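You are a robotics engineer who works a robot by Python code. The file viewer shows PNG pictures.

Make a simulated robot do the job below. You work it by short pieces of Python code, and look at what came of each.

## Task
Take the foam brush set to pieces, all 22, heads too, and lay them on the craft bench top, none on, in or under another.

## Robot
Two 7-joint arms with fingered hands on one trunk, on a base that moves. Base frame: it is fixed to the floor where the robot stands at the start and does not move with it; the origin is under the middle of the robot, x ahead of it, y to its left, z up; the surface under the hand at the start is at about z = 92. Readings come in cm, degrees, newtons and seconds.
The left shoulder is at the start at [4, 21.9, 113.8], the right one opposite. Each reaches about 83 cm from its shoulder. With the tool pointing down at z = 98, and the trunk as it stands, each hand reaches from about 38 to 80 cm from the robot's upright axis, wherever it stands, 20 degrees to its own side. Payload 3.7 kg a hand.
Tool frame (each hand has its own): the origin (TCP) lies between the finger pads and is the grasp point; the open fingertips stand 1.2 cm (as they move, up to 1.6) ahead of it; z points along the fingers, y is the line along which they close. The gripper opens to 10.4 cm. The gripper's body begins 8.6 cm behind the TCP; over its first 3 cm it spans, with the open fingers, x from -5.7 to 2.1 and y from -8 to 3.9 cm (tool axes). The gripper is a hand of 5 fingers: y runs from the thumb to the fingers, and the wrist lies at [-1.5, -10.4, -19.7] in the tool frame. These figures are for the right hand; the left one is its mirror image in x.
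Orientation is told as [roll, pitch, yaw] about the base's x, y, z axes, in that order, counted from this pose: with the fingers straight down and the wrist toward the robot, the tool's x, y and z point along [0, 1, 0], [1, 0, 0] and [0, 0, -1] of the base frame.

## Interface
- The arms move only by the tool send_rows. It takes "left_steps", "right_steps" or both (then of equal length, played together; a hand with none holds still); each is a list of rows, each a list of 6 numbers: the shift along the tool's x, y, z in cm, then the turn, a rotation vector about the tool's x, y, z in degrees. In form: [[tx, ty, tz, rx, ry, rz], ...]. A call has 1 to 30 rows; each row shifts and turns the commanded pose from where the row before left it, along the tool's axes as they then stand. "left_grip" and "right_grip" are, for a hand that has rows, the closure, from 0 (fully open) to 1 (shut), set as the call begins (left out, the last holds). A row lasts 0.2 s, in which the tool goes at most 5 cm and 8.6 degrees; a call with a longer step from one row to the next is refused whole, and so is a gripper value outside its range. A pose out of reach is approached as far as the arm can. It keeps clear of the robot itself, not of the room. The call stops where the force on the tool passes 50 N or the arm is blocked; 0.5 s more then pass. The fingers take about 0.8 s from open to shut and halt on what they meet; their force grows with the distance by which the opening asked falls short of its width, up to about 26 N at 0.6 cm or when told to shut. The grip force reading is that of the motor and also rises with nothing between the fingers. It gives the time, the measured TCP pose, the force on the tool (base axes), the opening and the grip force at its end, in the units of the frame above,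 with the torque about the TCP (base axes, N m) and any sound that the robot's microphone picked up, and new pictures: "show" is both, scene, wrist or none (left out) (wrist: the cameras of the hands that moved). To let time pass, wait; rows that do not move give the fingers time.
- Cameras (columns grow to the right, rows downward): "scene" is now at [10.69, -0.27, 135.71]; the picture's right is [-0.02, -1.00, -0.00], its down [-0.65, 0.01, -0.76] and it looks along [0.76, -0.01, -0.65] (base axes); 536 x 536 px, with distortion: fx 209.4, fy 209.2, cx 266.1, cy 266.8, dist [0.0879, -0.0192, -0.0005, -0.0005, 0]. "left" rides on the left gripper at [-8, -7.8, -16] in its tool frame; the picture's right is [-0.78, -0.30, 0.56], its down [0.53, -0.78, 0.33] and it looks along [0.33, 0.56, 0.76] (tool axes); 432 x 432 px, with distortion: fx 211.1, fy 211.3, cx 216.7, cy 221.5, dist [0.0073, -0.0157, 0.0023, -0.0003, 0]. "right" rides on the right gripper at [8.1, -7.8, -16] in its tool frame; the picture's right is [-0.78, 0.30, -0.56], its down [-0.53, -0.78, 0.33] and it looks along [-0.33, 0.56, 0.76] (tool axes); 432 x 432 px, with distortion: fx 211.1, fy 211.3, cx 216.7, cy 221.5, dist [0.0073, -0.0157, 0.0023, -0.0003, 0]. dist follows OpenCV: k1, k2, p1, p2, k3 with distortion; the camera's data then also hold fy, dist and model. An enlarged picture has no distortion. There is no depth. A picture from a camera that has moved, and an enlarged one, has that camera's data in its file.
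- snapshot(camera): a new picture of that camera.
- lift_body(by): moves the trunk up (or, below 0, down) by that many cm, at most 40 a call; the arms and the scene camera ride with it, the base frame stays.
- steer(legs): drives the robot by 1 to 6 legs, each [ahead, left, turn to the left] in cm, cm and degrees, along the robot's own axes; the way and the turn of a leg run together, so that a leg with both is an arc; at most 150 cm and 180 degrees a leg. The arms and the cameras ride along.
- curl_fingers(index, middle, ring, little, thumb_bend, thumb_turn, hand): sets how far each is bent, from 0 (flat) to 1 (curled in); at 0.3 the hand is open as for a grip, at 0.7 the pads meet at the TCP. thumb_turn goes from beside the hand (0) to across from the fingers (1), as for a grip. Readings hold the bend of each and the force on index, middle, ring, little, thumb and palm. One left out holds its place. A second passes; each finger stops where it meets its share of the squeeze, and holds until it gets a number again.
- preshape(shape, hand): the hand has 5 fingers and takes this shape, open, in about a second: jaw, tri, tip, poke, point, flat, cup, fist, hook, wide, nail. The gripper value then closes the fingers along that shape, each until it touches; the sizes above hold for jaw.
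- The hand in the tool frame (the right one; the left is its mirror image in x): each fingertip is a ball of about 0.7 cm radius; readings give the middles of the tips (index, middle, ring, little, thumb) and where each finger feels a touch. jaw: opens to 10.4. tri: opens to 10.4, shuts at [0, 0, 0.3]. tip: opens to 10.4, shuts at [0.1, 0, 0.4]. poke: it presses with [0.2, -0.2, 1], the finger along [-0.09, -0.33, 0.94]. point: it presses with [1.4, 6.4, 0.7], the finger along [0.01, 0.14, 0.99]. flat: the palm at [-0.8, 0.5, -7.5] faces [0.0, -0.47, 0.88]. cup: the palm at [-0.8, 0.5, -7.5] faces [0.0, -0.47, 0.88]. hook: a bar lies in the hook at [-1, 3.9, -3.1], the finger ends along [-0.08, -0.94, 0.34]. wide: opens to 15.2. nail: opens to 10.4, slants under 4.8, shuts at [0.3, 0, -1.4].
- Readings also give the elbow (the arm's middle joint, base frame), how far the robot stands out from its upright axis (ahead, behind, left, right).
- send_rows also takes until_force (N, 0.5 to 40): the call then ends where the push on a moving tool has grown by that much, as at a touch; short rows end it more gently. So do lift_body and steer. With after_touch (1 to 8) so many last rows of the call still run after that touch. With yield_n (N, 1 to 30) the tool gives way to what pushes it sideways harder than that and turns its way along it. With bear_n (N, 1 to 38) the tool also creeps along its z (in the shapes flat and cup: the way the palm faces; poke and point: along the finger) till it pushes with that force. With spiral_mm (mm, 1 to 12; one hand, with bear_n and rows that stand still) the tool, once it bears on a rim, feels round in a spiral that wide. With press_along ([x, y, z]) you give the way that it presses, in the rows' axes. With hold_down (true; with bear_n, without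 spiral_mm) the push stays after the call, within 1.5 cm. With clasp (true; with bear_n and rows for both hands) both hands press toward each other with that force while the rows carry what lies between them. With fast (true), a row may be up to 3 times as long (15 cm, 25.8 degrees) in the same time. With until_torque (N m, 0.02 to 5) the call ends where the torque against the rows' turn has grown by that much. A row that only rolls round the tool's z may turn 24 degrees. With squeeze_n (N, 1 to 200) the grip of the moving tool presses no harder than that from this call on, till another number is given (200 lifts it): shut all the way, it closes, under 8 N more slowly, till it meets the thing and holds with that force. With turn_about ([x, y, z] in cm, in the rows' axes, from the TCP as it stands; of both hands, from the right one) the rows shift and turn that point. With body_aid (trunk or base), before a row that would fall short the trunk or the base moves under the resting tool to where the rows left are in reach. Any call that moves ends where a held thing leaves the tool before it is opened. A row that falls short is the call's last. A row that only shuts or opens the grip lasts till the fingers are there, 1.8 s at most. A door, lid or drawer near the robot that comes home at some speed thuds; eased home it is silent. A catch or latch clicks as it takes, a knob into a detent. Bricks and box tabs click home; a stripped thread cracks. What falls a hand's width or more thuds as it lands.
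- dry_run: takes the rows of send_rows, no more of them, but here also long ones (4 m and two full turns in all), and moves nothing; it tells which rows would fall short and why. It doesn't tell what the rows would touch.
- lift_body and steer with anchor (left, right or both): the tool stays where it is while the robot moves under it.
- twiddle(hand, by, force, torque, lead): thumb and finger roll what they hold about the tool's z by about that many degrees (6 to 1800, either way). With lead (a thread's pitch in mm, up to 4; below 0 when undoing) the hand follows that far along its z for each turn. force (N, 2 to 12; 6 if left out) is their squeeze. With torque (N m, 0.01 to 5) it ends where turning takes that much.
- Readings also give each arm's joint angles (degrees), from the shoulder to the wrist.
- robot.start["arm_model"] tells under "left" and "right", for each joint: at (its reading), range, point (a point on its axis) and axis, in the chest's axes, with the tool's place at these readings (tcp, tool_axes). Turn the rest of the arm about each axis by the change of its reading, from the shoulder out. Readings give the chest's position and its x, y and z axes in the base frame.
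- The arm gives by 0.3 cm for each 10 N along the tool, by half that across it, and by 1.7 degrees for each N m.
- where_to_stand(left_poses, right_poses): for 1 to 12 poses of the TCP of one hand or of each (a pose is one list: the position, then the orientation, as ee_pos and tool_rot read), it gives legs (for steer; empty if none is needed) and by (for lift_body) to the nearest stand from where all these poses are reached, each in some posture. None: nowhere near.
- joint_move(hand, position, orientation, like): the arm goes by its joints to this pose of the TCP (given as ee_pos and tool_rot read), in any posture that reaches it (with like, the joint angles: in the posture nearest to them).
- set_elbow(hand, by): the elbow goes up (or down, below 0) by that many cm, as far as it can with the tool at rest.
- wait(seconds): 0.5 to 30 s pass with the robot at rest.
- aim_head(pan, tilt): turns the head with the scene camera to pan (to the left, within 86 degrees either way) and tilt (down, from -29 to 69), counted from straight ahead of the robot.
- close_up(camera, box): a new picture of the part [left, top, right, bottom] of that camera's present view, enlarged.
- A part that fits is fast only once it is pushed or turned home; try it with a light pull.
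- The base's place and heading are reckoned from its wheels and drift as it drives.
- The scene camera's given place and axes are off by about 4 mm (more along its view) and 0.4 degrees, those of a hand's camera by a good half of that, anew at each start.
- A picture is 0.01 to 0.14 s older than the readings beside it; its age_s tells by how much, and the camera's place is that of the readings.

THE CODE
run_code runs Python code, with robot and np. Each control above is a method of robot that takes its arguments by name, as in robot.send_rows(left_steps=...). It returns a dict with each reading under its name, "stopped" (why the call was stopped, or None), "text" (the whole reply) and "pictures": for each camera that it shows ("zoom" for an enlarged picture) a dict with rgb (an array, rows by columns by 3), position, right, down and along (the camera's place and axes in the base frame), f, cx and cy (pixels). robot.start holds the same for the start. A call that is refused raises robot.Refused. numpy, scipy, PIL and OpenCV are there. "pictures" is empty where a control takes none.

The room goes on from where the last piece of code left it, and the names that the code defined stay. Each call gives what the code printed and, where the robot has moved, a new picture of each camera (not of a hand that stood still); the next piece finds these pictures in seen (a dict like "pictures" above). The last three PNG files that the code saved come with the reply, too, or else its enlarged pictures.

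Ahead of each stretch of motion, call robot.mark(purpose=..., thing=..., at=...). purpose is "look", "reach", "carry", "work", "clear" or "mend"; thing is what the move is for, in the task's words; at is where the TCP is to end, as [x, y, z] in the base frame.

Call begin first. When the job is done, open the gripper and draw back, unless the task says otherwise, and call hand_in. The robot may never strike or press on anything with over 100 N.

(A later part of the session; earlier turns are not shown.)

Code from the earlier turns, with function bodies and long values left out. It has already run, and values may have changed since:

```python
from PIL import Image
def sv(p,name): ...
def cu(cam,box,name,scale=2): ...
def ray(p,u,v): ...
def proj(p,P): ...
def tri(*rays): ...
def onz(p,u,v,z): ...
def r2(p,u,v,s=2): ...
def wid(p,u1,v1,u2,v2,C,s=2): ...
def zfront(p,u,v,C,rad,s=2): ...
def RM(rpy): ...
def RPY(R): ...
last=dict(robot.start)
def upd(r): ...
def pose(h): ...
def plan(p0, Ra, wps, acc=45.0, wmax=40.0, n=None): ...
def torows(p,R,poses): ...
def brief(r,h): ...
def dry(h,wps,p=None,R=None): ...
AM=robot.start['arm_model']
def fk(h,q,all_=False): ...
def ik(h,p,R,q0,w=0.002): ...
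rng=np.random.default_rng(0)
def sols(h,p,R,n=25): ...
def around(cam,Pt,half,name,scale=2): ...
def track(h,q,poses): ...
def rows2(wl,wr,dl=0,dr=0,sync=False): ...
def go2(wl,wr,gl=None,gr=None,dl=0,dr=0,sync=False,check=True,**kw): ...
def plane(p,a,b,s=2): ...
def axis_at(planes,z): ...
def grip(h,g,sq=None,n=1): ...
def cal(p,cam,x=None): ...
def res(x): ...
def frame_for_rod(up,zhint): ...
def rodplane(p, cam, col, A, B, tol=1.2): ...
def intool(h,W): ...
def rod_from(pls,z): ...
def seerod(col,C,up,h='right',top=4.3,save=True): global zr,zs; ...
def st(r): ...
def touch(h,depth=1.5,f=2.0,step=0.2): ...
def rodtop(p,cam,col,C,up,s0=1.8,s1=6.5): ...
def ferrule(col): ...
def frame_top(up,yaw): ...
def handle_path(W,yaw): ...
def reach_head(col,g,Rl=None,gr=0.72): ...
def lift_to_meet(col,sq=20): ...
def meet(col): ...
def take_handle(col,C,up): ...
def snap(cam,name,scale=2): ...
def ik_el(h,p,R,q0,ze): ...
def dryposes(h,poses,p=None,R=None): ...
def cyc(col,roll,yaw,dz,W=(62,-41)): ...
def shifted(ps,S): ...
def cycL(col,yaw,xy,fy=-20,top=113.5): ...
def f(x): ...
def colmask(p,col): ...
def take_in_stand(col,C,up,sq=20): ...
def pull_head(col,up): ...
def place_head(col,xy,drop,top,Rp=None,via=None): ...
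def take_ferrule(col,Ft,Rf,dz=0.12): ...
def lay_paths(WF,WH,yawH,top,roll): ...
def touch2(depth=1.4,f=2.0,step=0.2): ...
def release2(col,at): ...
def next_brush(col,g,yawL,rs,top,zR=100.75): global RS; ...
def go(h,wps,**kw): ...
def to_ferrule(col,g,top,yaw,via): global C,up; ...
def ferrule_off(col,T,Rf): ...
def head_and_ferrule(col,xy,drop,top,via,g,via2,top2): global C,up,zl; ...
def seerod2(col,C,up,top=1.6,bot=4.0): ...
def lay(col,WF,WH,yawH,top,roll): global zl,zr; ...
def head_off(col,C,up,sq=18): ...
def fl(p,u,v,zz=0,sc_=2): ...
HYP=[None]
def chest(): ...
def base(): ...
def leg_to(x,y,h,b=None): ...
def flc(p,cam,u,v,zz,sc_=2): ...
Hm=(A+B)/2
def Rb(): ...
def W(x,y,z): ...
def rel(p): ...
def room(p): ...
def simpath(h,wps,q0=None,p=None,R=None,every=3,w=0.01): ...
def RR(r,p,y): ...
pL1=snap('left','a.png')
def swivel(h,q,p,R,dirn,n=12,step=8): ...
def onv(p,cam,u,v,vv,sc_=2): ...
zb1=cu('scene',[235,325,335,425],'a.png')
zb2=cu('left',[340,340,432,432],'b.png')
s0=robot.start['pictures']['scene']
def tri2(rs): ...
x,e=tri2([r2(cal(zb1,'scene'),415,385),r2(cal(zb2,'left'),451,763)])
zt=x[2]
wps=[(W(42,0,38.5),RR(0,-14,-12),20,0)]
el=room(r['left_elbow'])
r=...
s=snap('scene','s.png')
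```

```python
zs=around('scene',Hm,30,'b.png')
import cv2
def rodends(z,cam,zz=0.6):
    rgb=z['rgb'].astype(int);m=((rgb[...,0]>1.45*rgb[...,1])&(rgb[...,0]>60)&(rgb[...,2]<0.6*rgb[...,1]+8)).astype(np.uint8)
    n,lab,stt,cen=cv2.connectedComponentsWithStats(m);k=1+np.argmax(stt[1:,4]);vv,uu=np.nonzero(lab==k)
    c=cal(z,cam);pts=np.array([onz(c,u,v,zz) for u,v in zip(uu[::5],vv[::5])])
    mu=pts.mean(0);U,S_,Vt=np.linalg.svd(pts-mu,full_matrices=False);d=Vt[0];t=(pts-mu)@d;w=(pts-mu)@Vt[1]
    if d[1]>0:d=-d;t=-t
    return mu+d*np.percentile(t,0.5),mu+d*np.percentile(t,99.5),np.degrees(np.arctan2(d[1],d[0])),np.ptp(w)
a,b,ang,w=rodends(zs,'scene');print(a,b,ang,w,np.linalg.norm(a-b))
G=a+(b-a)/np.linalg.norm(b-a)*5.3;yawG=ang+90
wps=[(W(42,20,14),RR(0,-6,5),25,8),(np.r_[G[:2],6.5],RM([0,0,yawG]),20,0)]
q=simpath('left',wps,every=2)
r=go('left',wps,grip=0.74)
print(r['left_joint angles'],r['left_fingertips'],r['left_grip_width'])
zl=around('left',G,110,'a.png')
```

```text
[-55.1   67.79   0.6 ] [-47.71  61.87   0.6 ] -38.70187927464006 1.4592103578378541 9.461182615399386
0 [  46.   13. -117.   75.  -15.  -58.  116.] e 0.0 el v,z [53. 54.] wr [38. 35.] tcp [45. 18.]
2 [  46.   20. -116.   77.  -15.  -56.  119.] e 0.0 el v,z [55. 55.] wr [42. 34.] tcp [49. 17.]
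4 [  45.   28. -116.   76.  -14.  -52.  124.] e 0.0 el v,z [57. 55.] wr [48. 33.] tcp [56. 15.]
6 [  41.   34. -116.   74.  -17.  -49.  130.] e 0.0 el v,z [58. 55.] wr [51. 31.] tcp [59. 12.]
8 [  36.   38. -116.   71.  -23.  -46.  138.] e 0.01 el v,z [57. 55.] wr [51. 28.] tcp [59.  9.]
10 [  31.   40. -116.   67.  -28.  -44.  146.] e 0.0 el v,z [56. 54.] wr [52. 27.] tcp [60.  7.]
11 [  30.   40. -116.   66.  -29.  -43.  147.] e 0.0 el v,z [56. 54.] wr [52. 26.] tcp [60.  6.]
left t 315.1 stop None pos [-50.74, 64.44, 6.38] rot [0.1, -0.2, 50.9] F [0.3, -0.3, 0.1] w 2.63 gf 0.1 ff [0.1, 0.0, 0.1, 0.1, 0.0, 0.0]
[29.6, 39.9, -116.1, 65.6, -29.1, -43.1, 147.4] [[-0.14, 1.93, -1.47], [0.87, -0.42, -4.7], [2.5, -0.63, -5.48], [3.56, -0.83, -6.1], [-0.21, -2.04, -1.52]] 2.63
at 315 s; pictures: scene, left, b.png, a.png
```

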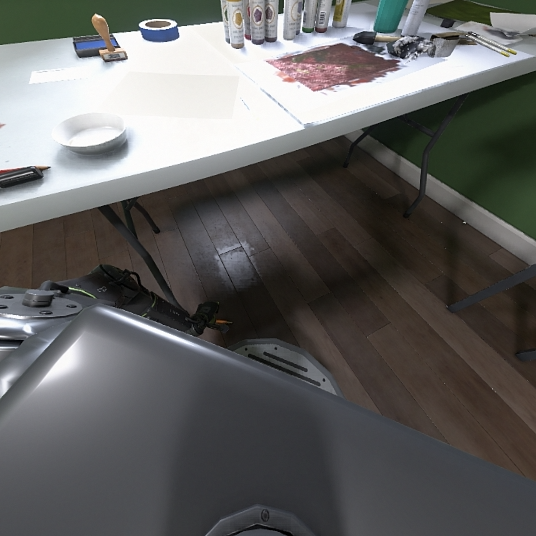

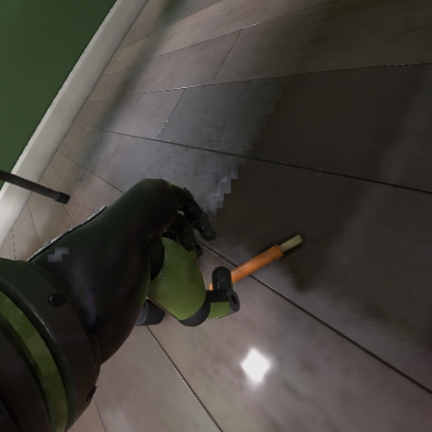

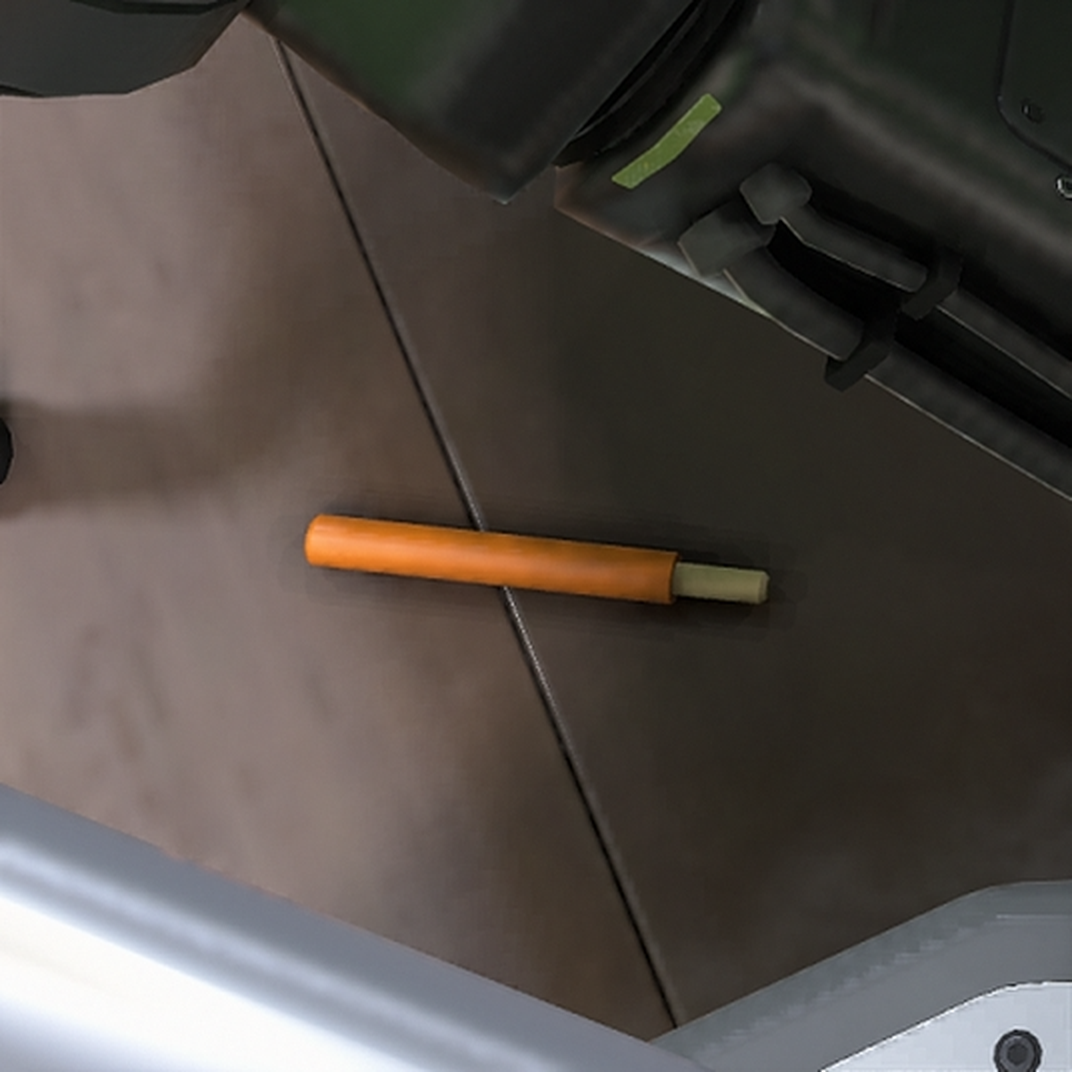

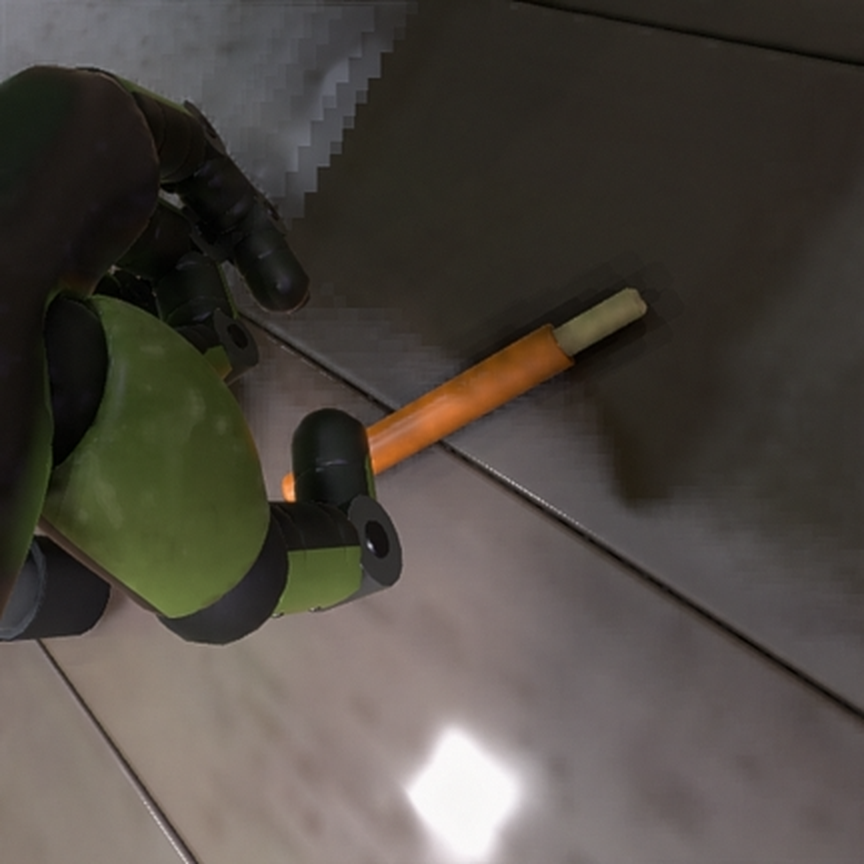

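```python
for zz in (0.3,0.6,0.9):
    b_=flc(zl,'left',563,346,zz);t_=flc(zl,'left',642,299,zz);a_=flc(zl,'left',284,492,zz);m_=flc(zl,'left',375,450,zz)
    print(zz,a_.round(2),b_.round(2),t_.round(2),np.linalg.norm(a_-b_).round(2),np.linalg.norm(a_-t_).round(2),np.degrees(np.arctan2(*(t_-m_)[1::-1])).round(1))
x,e=tri2([r2(cal(zs,'scene'),674,577),r2(cal(zl,'left'),563,346)]);print(x,e)
x,e=tri2([r2(cal(zs,'scene'),768,587),r2(cal(zl,'left'),642,299)]);print(x,e)
for zz in (.6,):print(flc(zs,'scene',305,540,zz),flc(zs,'scene',674,577,zz),flc(zs,'scene',768,587,zz))
p,R=pose('left')
print(dryposes('left',[(np.r_[p[:2],-1.2],R)]))
```

```text
0.3 [-54.86  68.73   0.3 ] [-47.22  62.21   0.3 ] [-45.27  60.72   0.3 ] 10.04 12.49 -38.6
0.6 [-54.78  68.52   0.6 ] [-47.25  62.09   0.6 ] [-45.33  60.62   0.6 ] 9.9 12.32 -38.6
0.9 [-54.71  68.31   0.9 ] [-47.28  61.97   0.9 ] [-45.38  60.52   0.9 ] 9.77 12.15 -38.6
[-47.65  60.4    4.66] [0.06, 0.06]
[-45.72  59.78   2.59] [0.16, 0.16]
[-55.17  67.78   0.6 ] [-47.59  61.82   0.6 ] [-45.68  60.3    0.6 ]
OK
at 315 s; pictures: scene
```

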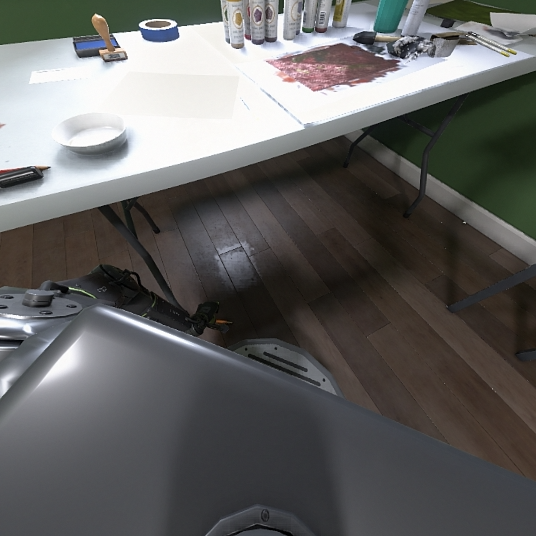

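```python
G=np.array([-50.63,64.85,0.5]);RG=RM([0,0,51.4])
r=go('left',[(G+[0,0,2],RG,10,1),(G,RG,6,0)])
print(r['left_joint angles'],r['left_fingertips'],r['left_ft_force'])
zl=around('left',G,80,'a.png')
```

```text
left t 316.4 stop None pos [-50.88, 64.84, 0.48] rot [-0.3, 0.3, 51.7] F [-0.1, 0.4, 0.0] w 2.63 gf 0.1 ff [0.0, 0.0, 0.0, 0.0, 0.0, 0.0]
[20.9, 27.0, -109.5, 37.2, -41.1, -31.3, 160.4] [[-0.14, 1.93, -1.47], [0.87, -0.42, -4.7], [2.5, -0.63, -5.48], [3.56, -0.83, -6.1], [-0.21, -2.04, -1.52]] [-0.1, 0.4, 0.0]
at 316 s; pictures: scene, left, a.png
```

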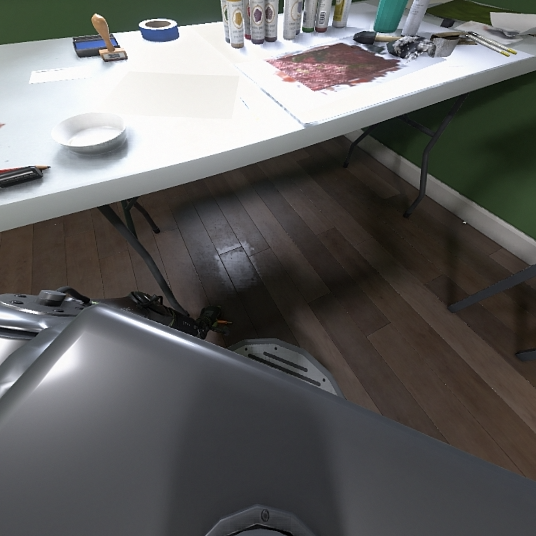

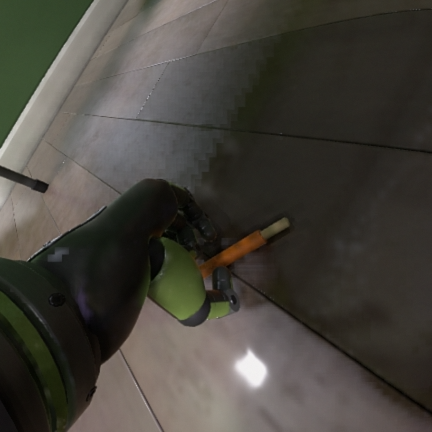

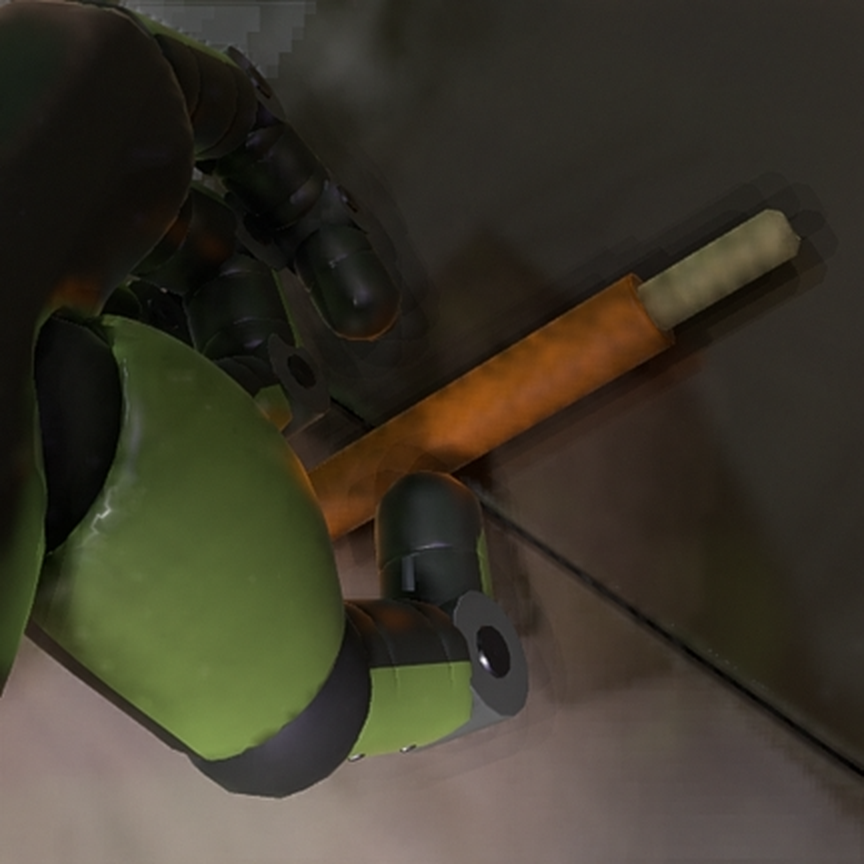

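```python
p,R=pose('left')
for u,v in [(652,309),(793,227),(330,497)]:
    x=flc(zl,'left',u,v,0.6);print(x.round(2),(R.T@(x-p)).round(2))
r=upd(robot.send_rows(left_steps=[[0,0,0.25,0,0,0]]*3+[[0.]*6]*3,bear_n=3));brief(r,'left');print(r['left_fingertips'],r.get('left_touch'),r.get('left_mean force'))
zl=around('left',G,80,'a.png')
```

```text
[-47.36  62.19   0.6 ] [-4.41  0.11 -0.1 ]
[-45.45  60.64   0.6 ] [-6.86  0.07 -0.08]
[-52.5   66.38   0.6 ] [ 2.22  0.2  -0.13]
left t 317.9 stop None pos [-50.72, 64.88, -0.91] rot [-0.2, 0.2, 51.8] F [0.2, 0.9, 0.5] w 2.67 gf 0.0 ff [1.4, 0.1, 0.0, 0.0, 0.2, 0.0]
[[-0.14, 1.93, -1.47], [0.87, -0.42, -4.7], [2.5, -0.63, -5.48], [3.56, -0.83, -6.1], [-0.21, -2.04, -1.52]] [[-0.59, 1.68, -0.71], None, None, None, None] [-0.23, 0.17, -0.11]
at 318 s; pictures: scene, left, a.png
```

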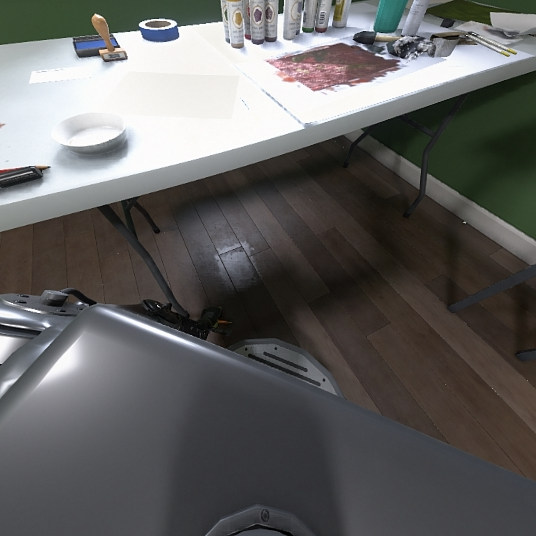

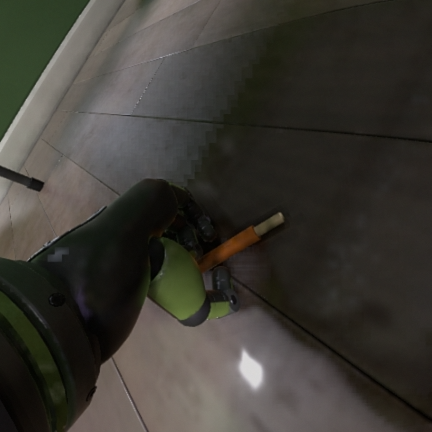

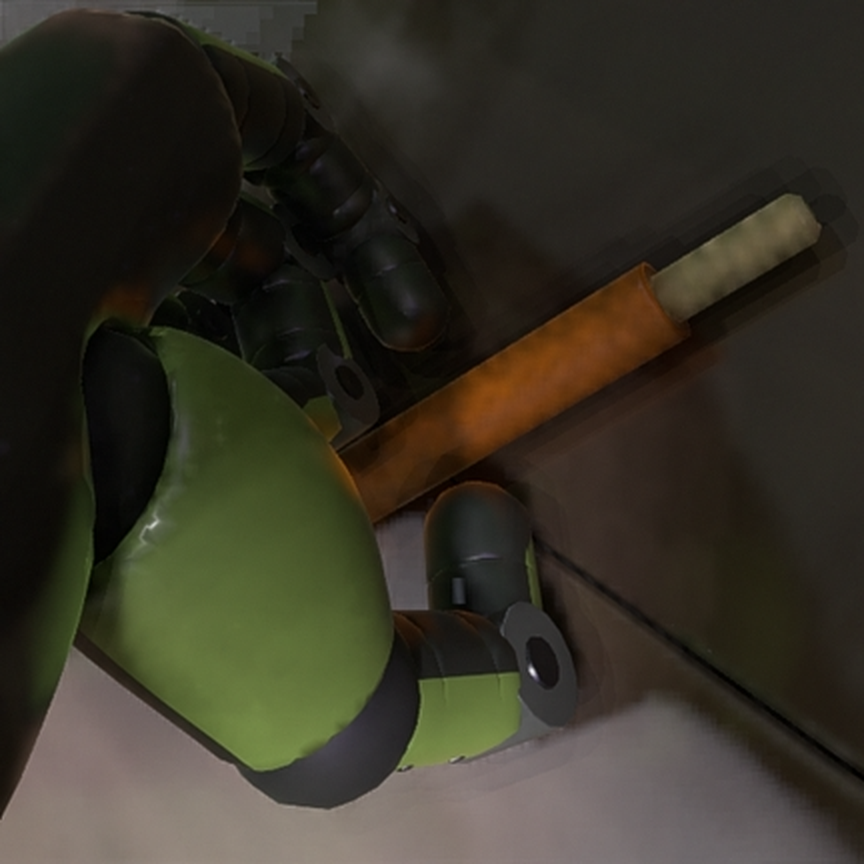

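```python
def stl(r):
    print('t',r['clock'],r['stopped'],r['left_ee_pos'],r['left_tool_rot'],'F',r.get('left_mean force',r['left_ft_force']),'w',r['left_grip_width'],'ff',r['left_finger forces'],'tips',[r['left_fingertips'][i] for i in(0,4)],'touch',r.get('left_touch'),[l for l in r['text'].split('\n') if 'sound' in l or 'hear' in l])
r=upd(robot.send_rows(left_steps=[[0.]*6]*8,left_grip=1.0,squeeze_n=5,bear_n=3));stl(r)
zl=around('left',G,80,'a.png')
```

```text
t 320.8 None [-50.74, 64.91, -0.92] [-0.2, 0.2, 51.7] F [-0.62, 0.81, 2.77] w 0.85 ff [7.2, 0.0, 0.0, 0.1, 5.8, 0.0] tips [[-0.37, 1.08, -1.38], [-0.2, -1.22, -1.56]] touch [[-0.51, 0.87, -1.12], None, None, None, [-0.22, -0.86, -1.37]] []
at 321 s; pictures: scene, left, a.png
```

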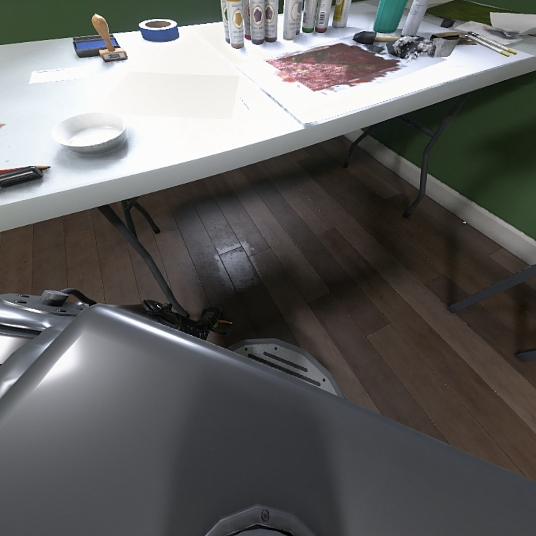

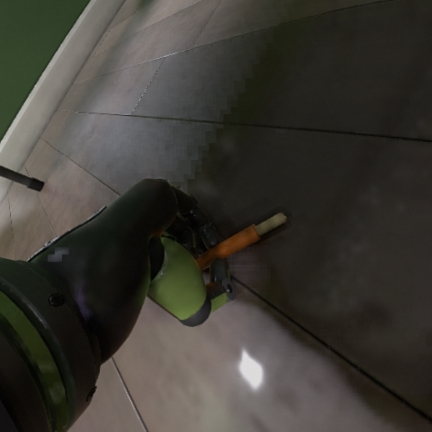

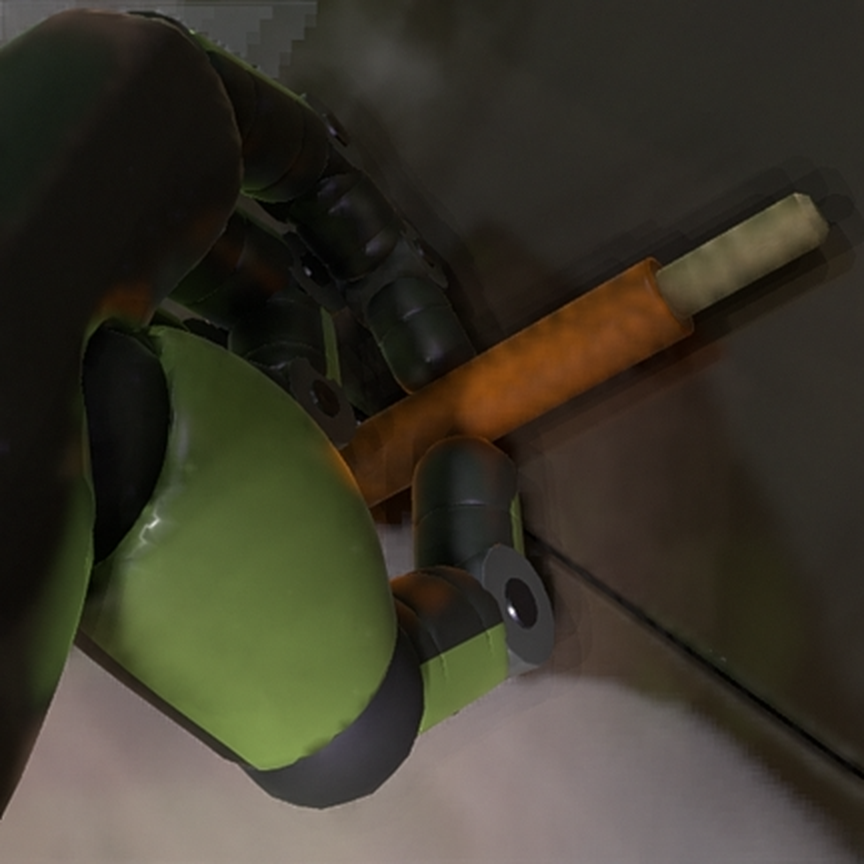

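```python
r=upd(robot.send_rows(left_steps=[[0,0,-0.8,0,0,0]]*6));stl(r)
zl=around('left',pose('left')[0]+[0,0,1.4],80,'a.png')
print(r['left_joint angles'])
```

```text
t 322.3 None [-50.67, 64.95, 4.14] [-0.2, 0.3, 51.7] F [0.2, 0.3, -0.2] w 0.79 ff [4.0, 0.1, 0.0, 0.0, 4.0, 0.0] tips [[-0.37, 1.08, -1.38], [-0.3, -1.3, -1.4]] touch [[-0.42, 0.48, -1.44], None, None, None, [-0.25, -0.71, -1.34]] []
[23.9, 36.5, -107.6, 55.8, -33.5, -37.3, 147.7]
at 322 s; pictures: scene, left, a.png
```

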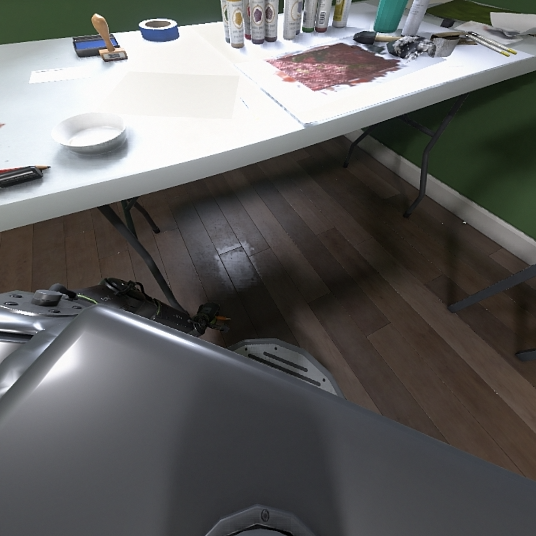

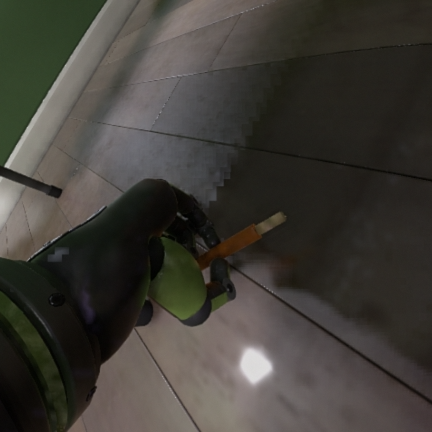

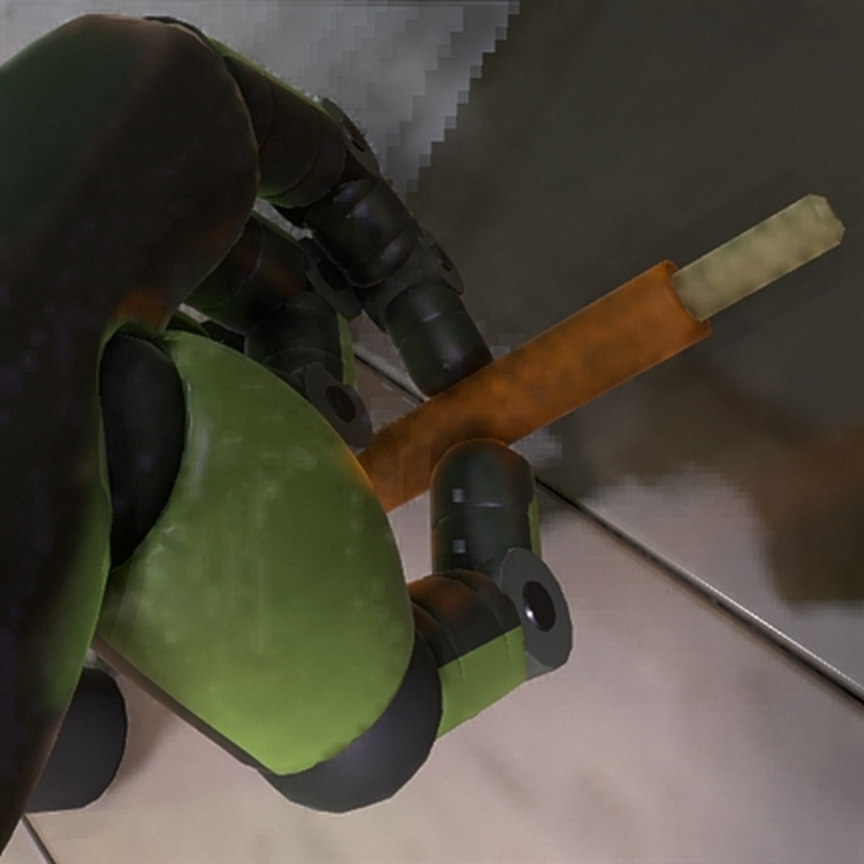

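```python
from scipy.optimize import minimize
from matplotlib.path import Path as MPath
```

```text
Traceback (most recent call last):
  File "code100", line 2, in <module>
    from matplotlib.path import Path as MPath
ModuleNotFoundError: No module named 'matplotlib'
at 322 s; pictures: none, as the robot has not moved
```

```python
from scipy.optimize import minimize
MASK=np.array([(195,280),(205,235),(265,185),(295,185),(432,270),(432,432),(345,432),(320,370),(290,300),(230,318)],np.float32)
CR=np.array([[-0.78,0.30,-0.56],[-0.53,-0.78,0.33],[-0.33,0.56,0.76]]);CP=np.array([8.1,-7.8,-16])
def camuv(p,R,pts):
    o=p+R@CP;X=(np.array(pts)-o)@R@CR.T
    z=np.maximum(X[:,2],1);return o,np.c_[216+211*X[:,0]/z,221+211*X[:,1]/z]
TG=[W(*t) for t in [(-12,-15,82),(-12,0,60),(-46,0,55),(-46,0,35),(0,0,92),(-30,0,70),(-12,0,72)]]
qr=np.array(last['right_joint angles']);rg=np.array(AM['right']['range']);print(rg.T)
def cost(q,show=False):
    p,R,pts=fk('right',q,True);o,uv=camuv(p,R,TG);c=0
    for u in uv:
        c+=np.sum(np.maximum(0,np.abs(u-216)-190)**2)*.01
        c+=max(0,cv2.pointPolygonTest(MASK,(float(np.clip(u[0],0,431)),float(np.clip(u[1],0,431))),True)+15)**2*.02
    ro=rel(o);rp=rel(p)
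    c+=max(0,ro[1]+52)**2+max(0,ro[0]-8)**2+max(0,rp[1]+40)**2+max(0,45-rp[2])**2
    c+=np.sum(np.maximum(0,rg[:,0]+8-q)**2+np.maximum(0,q-rg[:,1]+8)**2)
    if show: print(q.round(0),'cam',ro.round(0),'tcp',rp.round(0),'el',rel(pts[3]).round(0),'wr',rel(pts[5]).round(0),'rpy',(RPY(R)-[0,0,base()[2]]).round(0),'c',round(c,1),uv.round(0).tolist())
    return c+np.sum((q-qr)**2)*0.001
res=[]
for i in range(14):
    o=minimize(cost,np.clip(qr+rng.normal(0,35,7),rg[:,0],rg[:,1]),method='L-BFGS-B',bounds=rg,options=dict(maxiter=60,eps=1e-2));res.append((o.fun,o.x))
for f,q in sorted(res,key=lambda t:t[0])[:5]: print(round(f,1),end=' ');cost(q,True)
```

```text
[[ -66.  -23. -147.    2. -164. -115. -172.]
 [ 170.  147.  147.  144.  164.  115.  172.]]
16.5 [  47.   97.   75.   73.   18.   85. -144.] cam [-26. -59. 106.] tcp [-25. -40. 103.] el [  0. -53.  81.] wr [-15. -60. 105.] rpy [  5. -56. 108.] c 0.0 [[219.0, 361.0], [177.0, 396.0], [65.0, 345.0], [25.0, 407.0], [277.0, 319.0], [141.0, 329.0], [200.0, 358.0]]
18.2 [-40. 110. -49.  93.  -0.  84. -62.] cam [  8. -59.  45.] tcp [ 11. -40.  45.] el [ 11. -52.  83.] wr [ 13. -60.  55.] rpy [ -58.  -10. -211.] c 0.0 [[406.0, 163.0], [281.0, 171.0], [278.0, 57.0], [211.0, 49.0], [391.0, 228.0], [323.0, 115.0], [323.0, 176.0]]
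18.2 [-43. 109. -46.  91.  -1.  86. -60.] cam [  8. -59.  45.] tcp [ 10. -40.  45.] el [ 11. -52.  82.] wr [ 13. -60.  54.] rpy [ -58.  -12. -211.] c 0.0 [[394.0, 159.0], [274.0, 169.0], [267.0, 57.0], [200.0, 49.0], [382.0, 222.0], [313.0, 113.0], [315.0, 174.0]]
18.3 [-45. 110. -45.  91.   1.  86. -62.] cam [  8. -59.  45.] tcp [ 11. -40.  45.] el [ 12. -52.  82.] wr [ 13. -60.  54.] rpy [ -58.  -12. -211.] c 0.1 [[397.0, 161.0], [276.0, 170.0], [270.0, 57.0], [203.0, 50.0], [384.0, 224.0], [316.0, 114.0], [317.0, 175.0]]
23.6 [ 30.  98.  55.  77.  33.  90. -47.] cam [  8. -52. 119.] tcp [ -7. -40. 117.] el [  2. -53.  82.] wr [  4. -58. 111.] rpy [126.  28.  77.] c 0.1 [[360.0, 150.0], [396.0, 118.0], [361.0, 211.0], [408.0, 203.0], [295.0, 75.0], [340.0, 180.0], [356.0, 123.0]]
at 322 s; pictures: none, as the robot has not moved
```

```python
q1=np.array([-43,109,-46,91,-1,86,-60.])
p1,R1=fk('right',q1)
for t in np.linspace(0,1,6):
    p,R,pts=fk('right',qr+(q1-qr)*t,True);print(rel(p).round(0),rel(pts[5]).round(0),rel(pts[3]).round(0))
robot.mark(purpose='look',thing='room for the robot between bench and side table, to reach the orange ferrule',at=p1.tolist())
r=upd(robot.joint_move(hand='right',position=p1.tolist(),orientation=RPY(R1).tolist(),like=q1.tolist()));brief(r,'right');print(r['right_joint angles'],r['left_finger forces'])
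pR1=snap('right','a.png');print(rel(pR1['position']))
```

```text
[ 41. -41.  85.] [ 34. -34. 105.] [  6. -44.  99.]
[ 38. -42.  72.] [ 38. -42.  94.] [  9. -46.  96.]
[ 32. -41.  61.] [ 38. -49.  81.] [ 11. -48.  93.]
[ 25. -40.  54.] [ 34. -54.  70.] [ 12. -50.  89.]
[ 18. -40.  49.] [ 25. -58.  60.] [ 12. -51.  86.]
[ 10. -40.  45.] [ 13. -60.  54.] [ 11. -52.  82.]
right t 325.3 stop None pos [-21.42, -5.67, 44.9] rot [-57.6, -12.7, -173.6] F [0.2, -0.9, 0.7] w 2.78 gf 0.1 ff [0.0, 0.0, 0.0, 0.1, 0.0, 0.0]
[-41.8, 108.8, -46.8, 91.3, -1.5, 85.9, -59.6] [3.9, 0.1, 0.0, 0.0, 4.0, 0.0]
[  7.71 -59.6   45.07]
at 325 s; pictures: scene, right, a.png
```

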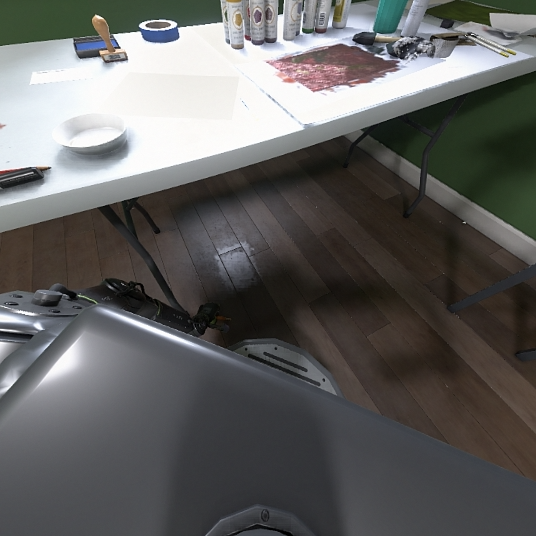

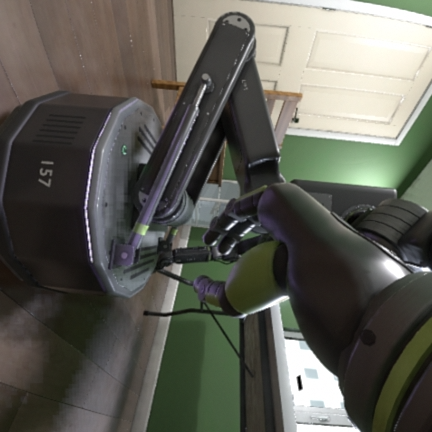

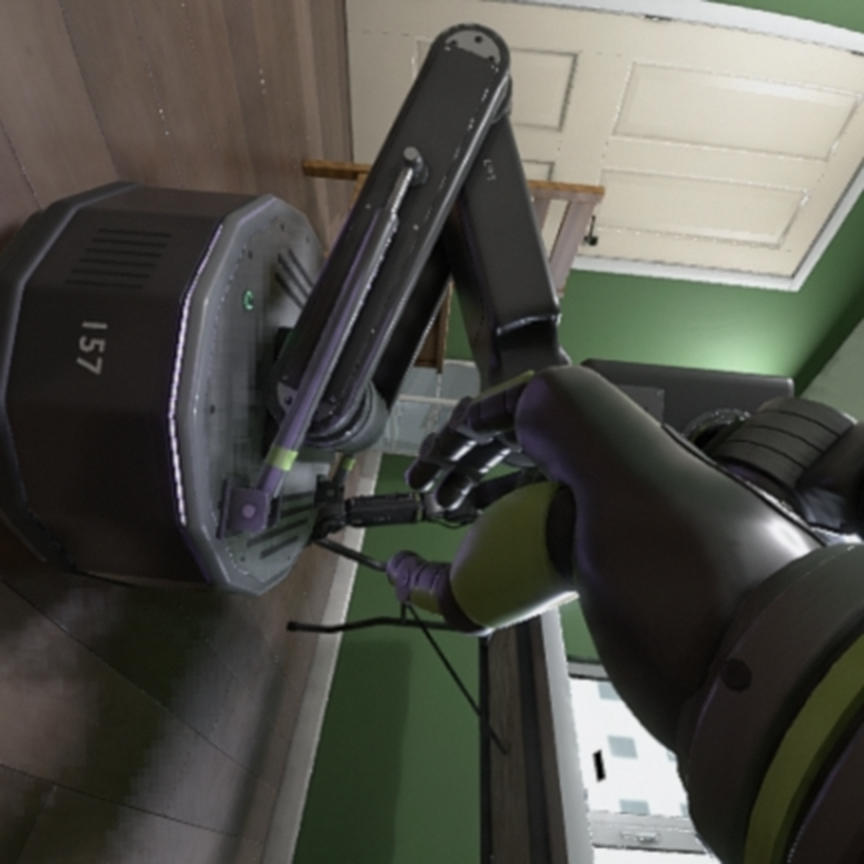

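```python
def ony(p,cam,u,v,yy,sc_=2):
    o,d=r2(cal(p,cam),u,v,sc_);o=rel(o);d=Rb().T@d;return o+d*(yy-o[1])/d[1]
for n,(u,v) in dict(kneeback=(472,24),kneetop=(511,70),linktop=(556,315),hip=(570,360),chestbot=(583,360),chesttop=(793,378),basebackT=(265,195),basebackB=(120,182)).items():
    print(n,[ony(pR1,'right',u,v,yy).round(1).tolist() for yy in (-14,-10,-6)])
# chest top front-left corner from the head camera at two pans
print(np.round(rel(s['position']),1))
for zz in (82,84,86,88): print(zz,[rel(fl(s,u,v,zz)).round(1).tolist() for u,v in [(195,608),(600,757),(1070,960),(2,815)]])
z1=cu('right',[250,130,432,312],'b.png')
```

```text
kneeback [[-45.6, -14.0, 44.8], [-50.2, -10.0, 44.7], [-54.9, -6.0, 44.7]]
kneetop [[-40.0, -14.0, 49.8], [-44.1, -10.0, 50.2], [-48.3, -6.0, 50.6]]
linktop [[-11.0, -14.0, 57.2], [-12.7, -10.0, 58.2], [-14.3, -6.0, 59.2]]
hip [[-6.1, -14.0, 59.1], [-7.3, -10.0, 60.3], [-8.5, -6.0, 61.5]]
chestbot [[-6.3, -14.0, 60.5], [-7.5, -10.0, 61.8], [-8.7, -6.0, 63.2]]
chesttop [[-6.6, -14.0, 83.7], [-7.8, -10.0, 87.1], [-9.1, -6.0, 90.5]]
basebackT [[-21.8, -14.0, 23.3], [-24.4, -10.0, 21.4], [-27.0, -6.0, 19.4]]
basebackB [[-22.0, -14.0, 6.4], [-24.6, -10.0, 3.0], [-27.2, -6.0, -0.4]]
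[ 8.5  2.4 96. ]
82 [[9.9, 15.2, 82.0], [10.2, 1.0, 82.0], [10.2, -10.0, 82.0], [3.7, 15.4, 82.0]]
84 [[9.7, 13.4, 84.0], [9.9, 1.2, 84.0], [9.9, -8.2, 84.0], [4.4, 13.6, 84.0]]
86 [[9.5, 11.6, 86.0], [9.7, 1.4, 86.0], [9.7, -6.4, 86.0], [5.1, 11.7, 86.0]]
88 [[9.3, 9.8, 88.0], [9.4, 1.6, 88.0], [9.5, -4.7, 88.0], [5.8, 9.9, 88.0]]
at 325 s; pictures: b.png
```

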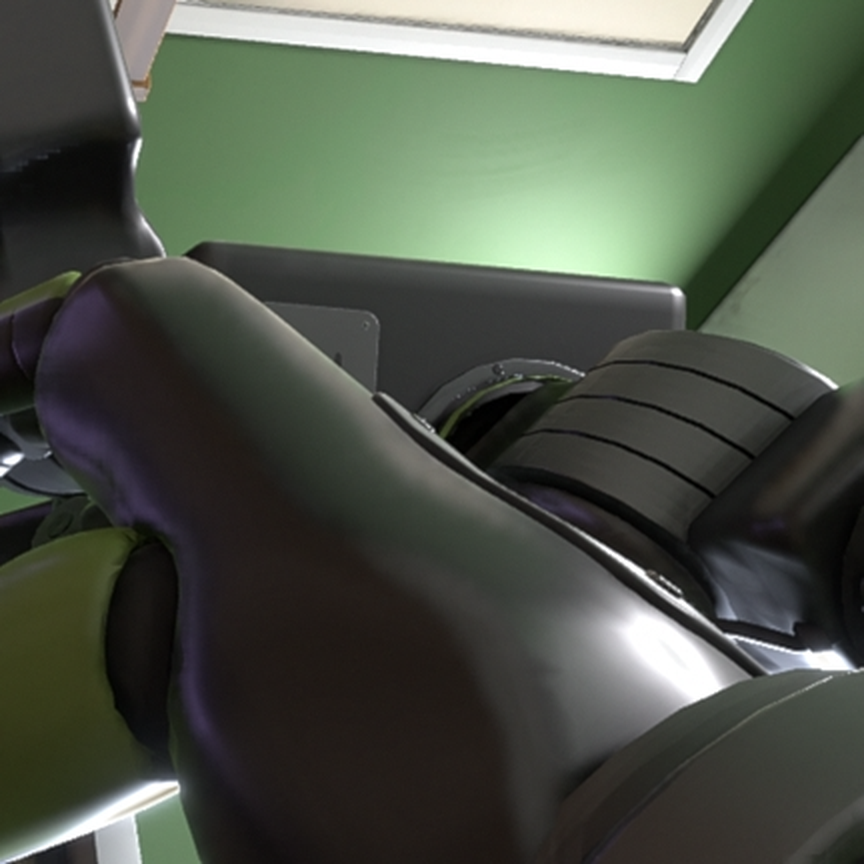

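```python
for u,v in [(997,762),(1070,865)]: print('cabinet',fl(s0,u,v,0).round(1))
for u,v in [(820,865),(575,838),(475,856)]: print('legs',fl(s0,u,v,0).round(1))
HYP[0]=(-22,-8,0,76.4+30)
q=np.array(last['left_joint angles']);p,R=fk('left',q);print(p,RPY(R))
wps=[(np.array([18,16,55.]),RM([0,-8,8]),25,10),(np.array([22,0,90.]),RM([0,-5,0]),25,10),(np.array([24,-6,104.]),RM([0,0,-8]),25,0)]
for i,(a,A) in enumerate(plan(p,R,wps)):
    q,e=ik('left',a,A,q,w=.01);pts=fk('left',q,True)[2]
    if i%3==0:print(i,q.round(0),round(e,2),pts[3].round(0),a.round(0))
print(q.round(0),fk('left',q,True)[2][3])
HYP[0]=(6,-13.7,0,76.4+30)
for T,yw in [([70,-17,91.4],-15),([70,-17,91.4],-25),([68,-15,91.4],-20)]:
    q2,e=ik('left',np.array(T),RM([0,0,yw]),q,w=.005);print(q2.round(0),round(e,2),fk('left',q2,True)[2][3].round(0))
HYP[0]=None
```

```text
cabinet [  65.1 -135.9    0. ]
cabinet [  41.3 -133.2    0. ]
legs [ 40.5 -72.7   0. ]
legs [ 45.6 -12.    0. ]
legs [42.5 14.1  0. ]
[ 7.43 25.41 33.84] [-0.26  0.26 14.32]
0 [  25.   38. -108.   59.  -32.  -39.  146.] 0.0 [-8. 32. 82.] [ 8. 25. 35.]
3 [  37.   47. -109.   87.  -20.  -51.  127.] 0.01 [-5. 36. 88.] [13. 21. 45.]
6 [  50.   52. -107.  109.   -8.  -64.  111.] 0.01 [-2. 38. 92.] [18. 15. 57.]
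9 [  65.   50. -102.  127.   13.  -78.   97.] 0.01 [ 1. 37. 97.] [20.  9. 70.]
12 [ 80.  41. -90. 131.  38. -91.  91.] 0.01 [  7.  33. 102.] [21.  3. 83.]
15 [ 95.  30. -77. 119.  62. -97.  80.] 0.01 [ 10.  28. 110.] [23. -3. 97.]
18 [103.  22. -71. 106.  71. -99.  71.] 0.0 [ 11.  24. 114.] [ 24.  -6. 104.]
[103.  22. -71. 106.  71. -99.  71.] [ 11.09  24.35 113.61]
[ 90.   6. -81.  60.  62. -70.  42.] 0.01 [ 42.   9. 107.]
[ 89.   7. -78.  59.  66. -67.  29.] 0.01 [ 42.  10. 106.]
[ 89.  12. -79.  70.  63. -70.  39.] 0.01 [ 41.  13. 106.]
at 325 s; pictures: none, as the robot has not moved
```

```python
robot.mark(purpose='carry',thing='handle of the orange brush',at=[70,-17,91.4])
l=leg_to(-20,-12,0);print(l)
r=upd(robot.steer(legs=[l]));stl(r);print(base())
assert r['left_grip_width']>0.6 and not r['stopped']
r=upd(robot.lift_body(by=34));stl(r)
assert r['left_grip_width']>0.6 and not r['stopped']
wps=[(W(40,24,58),RR(0,-8,8),22,10),(W(43,8,92),RR(0,-5,0),22,10),(W(44,2,104),RR(0,0,-10),20,0)]
r=go('left',wps);stl(r);print(r['left_joint angles'],r['left_elbow'])
r=upd(robot.aim_head(pan=-1,tilt=40))
s=snap('scene','s.png')
```

```text
[22.098320152870834, -42.238352424533005, -37.1]
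t 328.2 None [9.77, 20.55, 3.99] [-0.2, 0.2, 13.5] F [0.2, -0.1, 1.5] w 0.78 ff [3.8, 0.0, 0.0, 0.0, 3.9, 0.1] tips [[-0.28, 0.97, -1.38], [-0.47, -1.27, -1.56]] touch [[-0.48, 0.49, -1.43], None, None, None, [-0.41, -0.75, -1.41]] []
[-20.4 -12.4  -0.7]
t 332.8 None [9.84, 20.53, 37.93] [-0.2, 0.3, 13.5] F [0.0, -0.4, -1.0] w 0.78 ff [3.8, 0.0, 0.1, 0.0, 3.8, 0.1] tips [[-0.28, 0.97, -1.38], [-0.34, -1.36, -1.48]] touch [[-0.26, 0.41, -1.39], None, None, None, [-0.32, -0.76, -1.39]] []
left t 337.7 stop None pos [23.7, -10.84, 104.04] rot [0.1, 0.1, -10.8] F [-0.2, 0.2, 0.1] w 0.77 gf 5.3 ff [3.8, 0.0, 0.1, 0.0, 3.7, 0.1]
t 337.7 None [23.7, -10.84, 104.04] [0.1, 0.1, -10.8] F [-0.2, 0.2, 0.1] w 0.77 ff [3.8, 0.0, 0.1, 0.0, 3.7, 0.1] tips [[-0.28, 0.97, -1.38], [-0.21, -1.29, -1.51]] touch [[-0.22, 0.54, -1.38], None, None, None, [-0.37, -0.74, -1.44]] []
[97.4, 25.0, -71.6, 114.9, 68.4, -99.1, 75.0] [13.56, 20.78, 115.25]
at 339 s; pictures: scene, right, left, s.png
```

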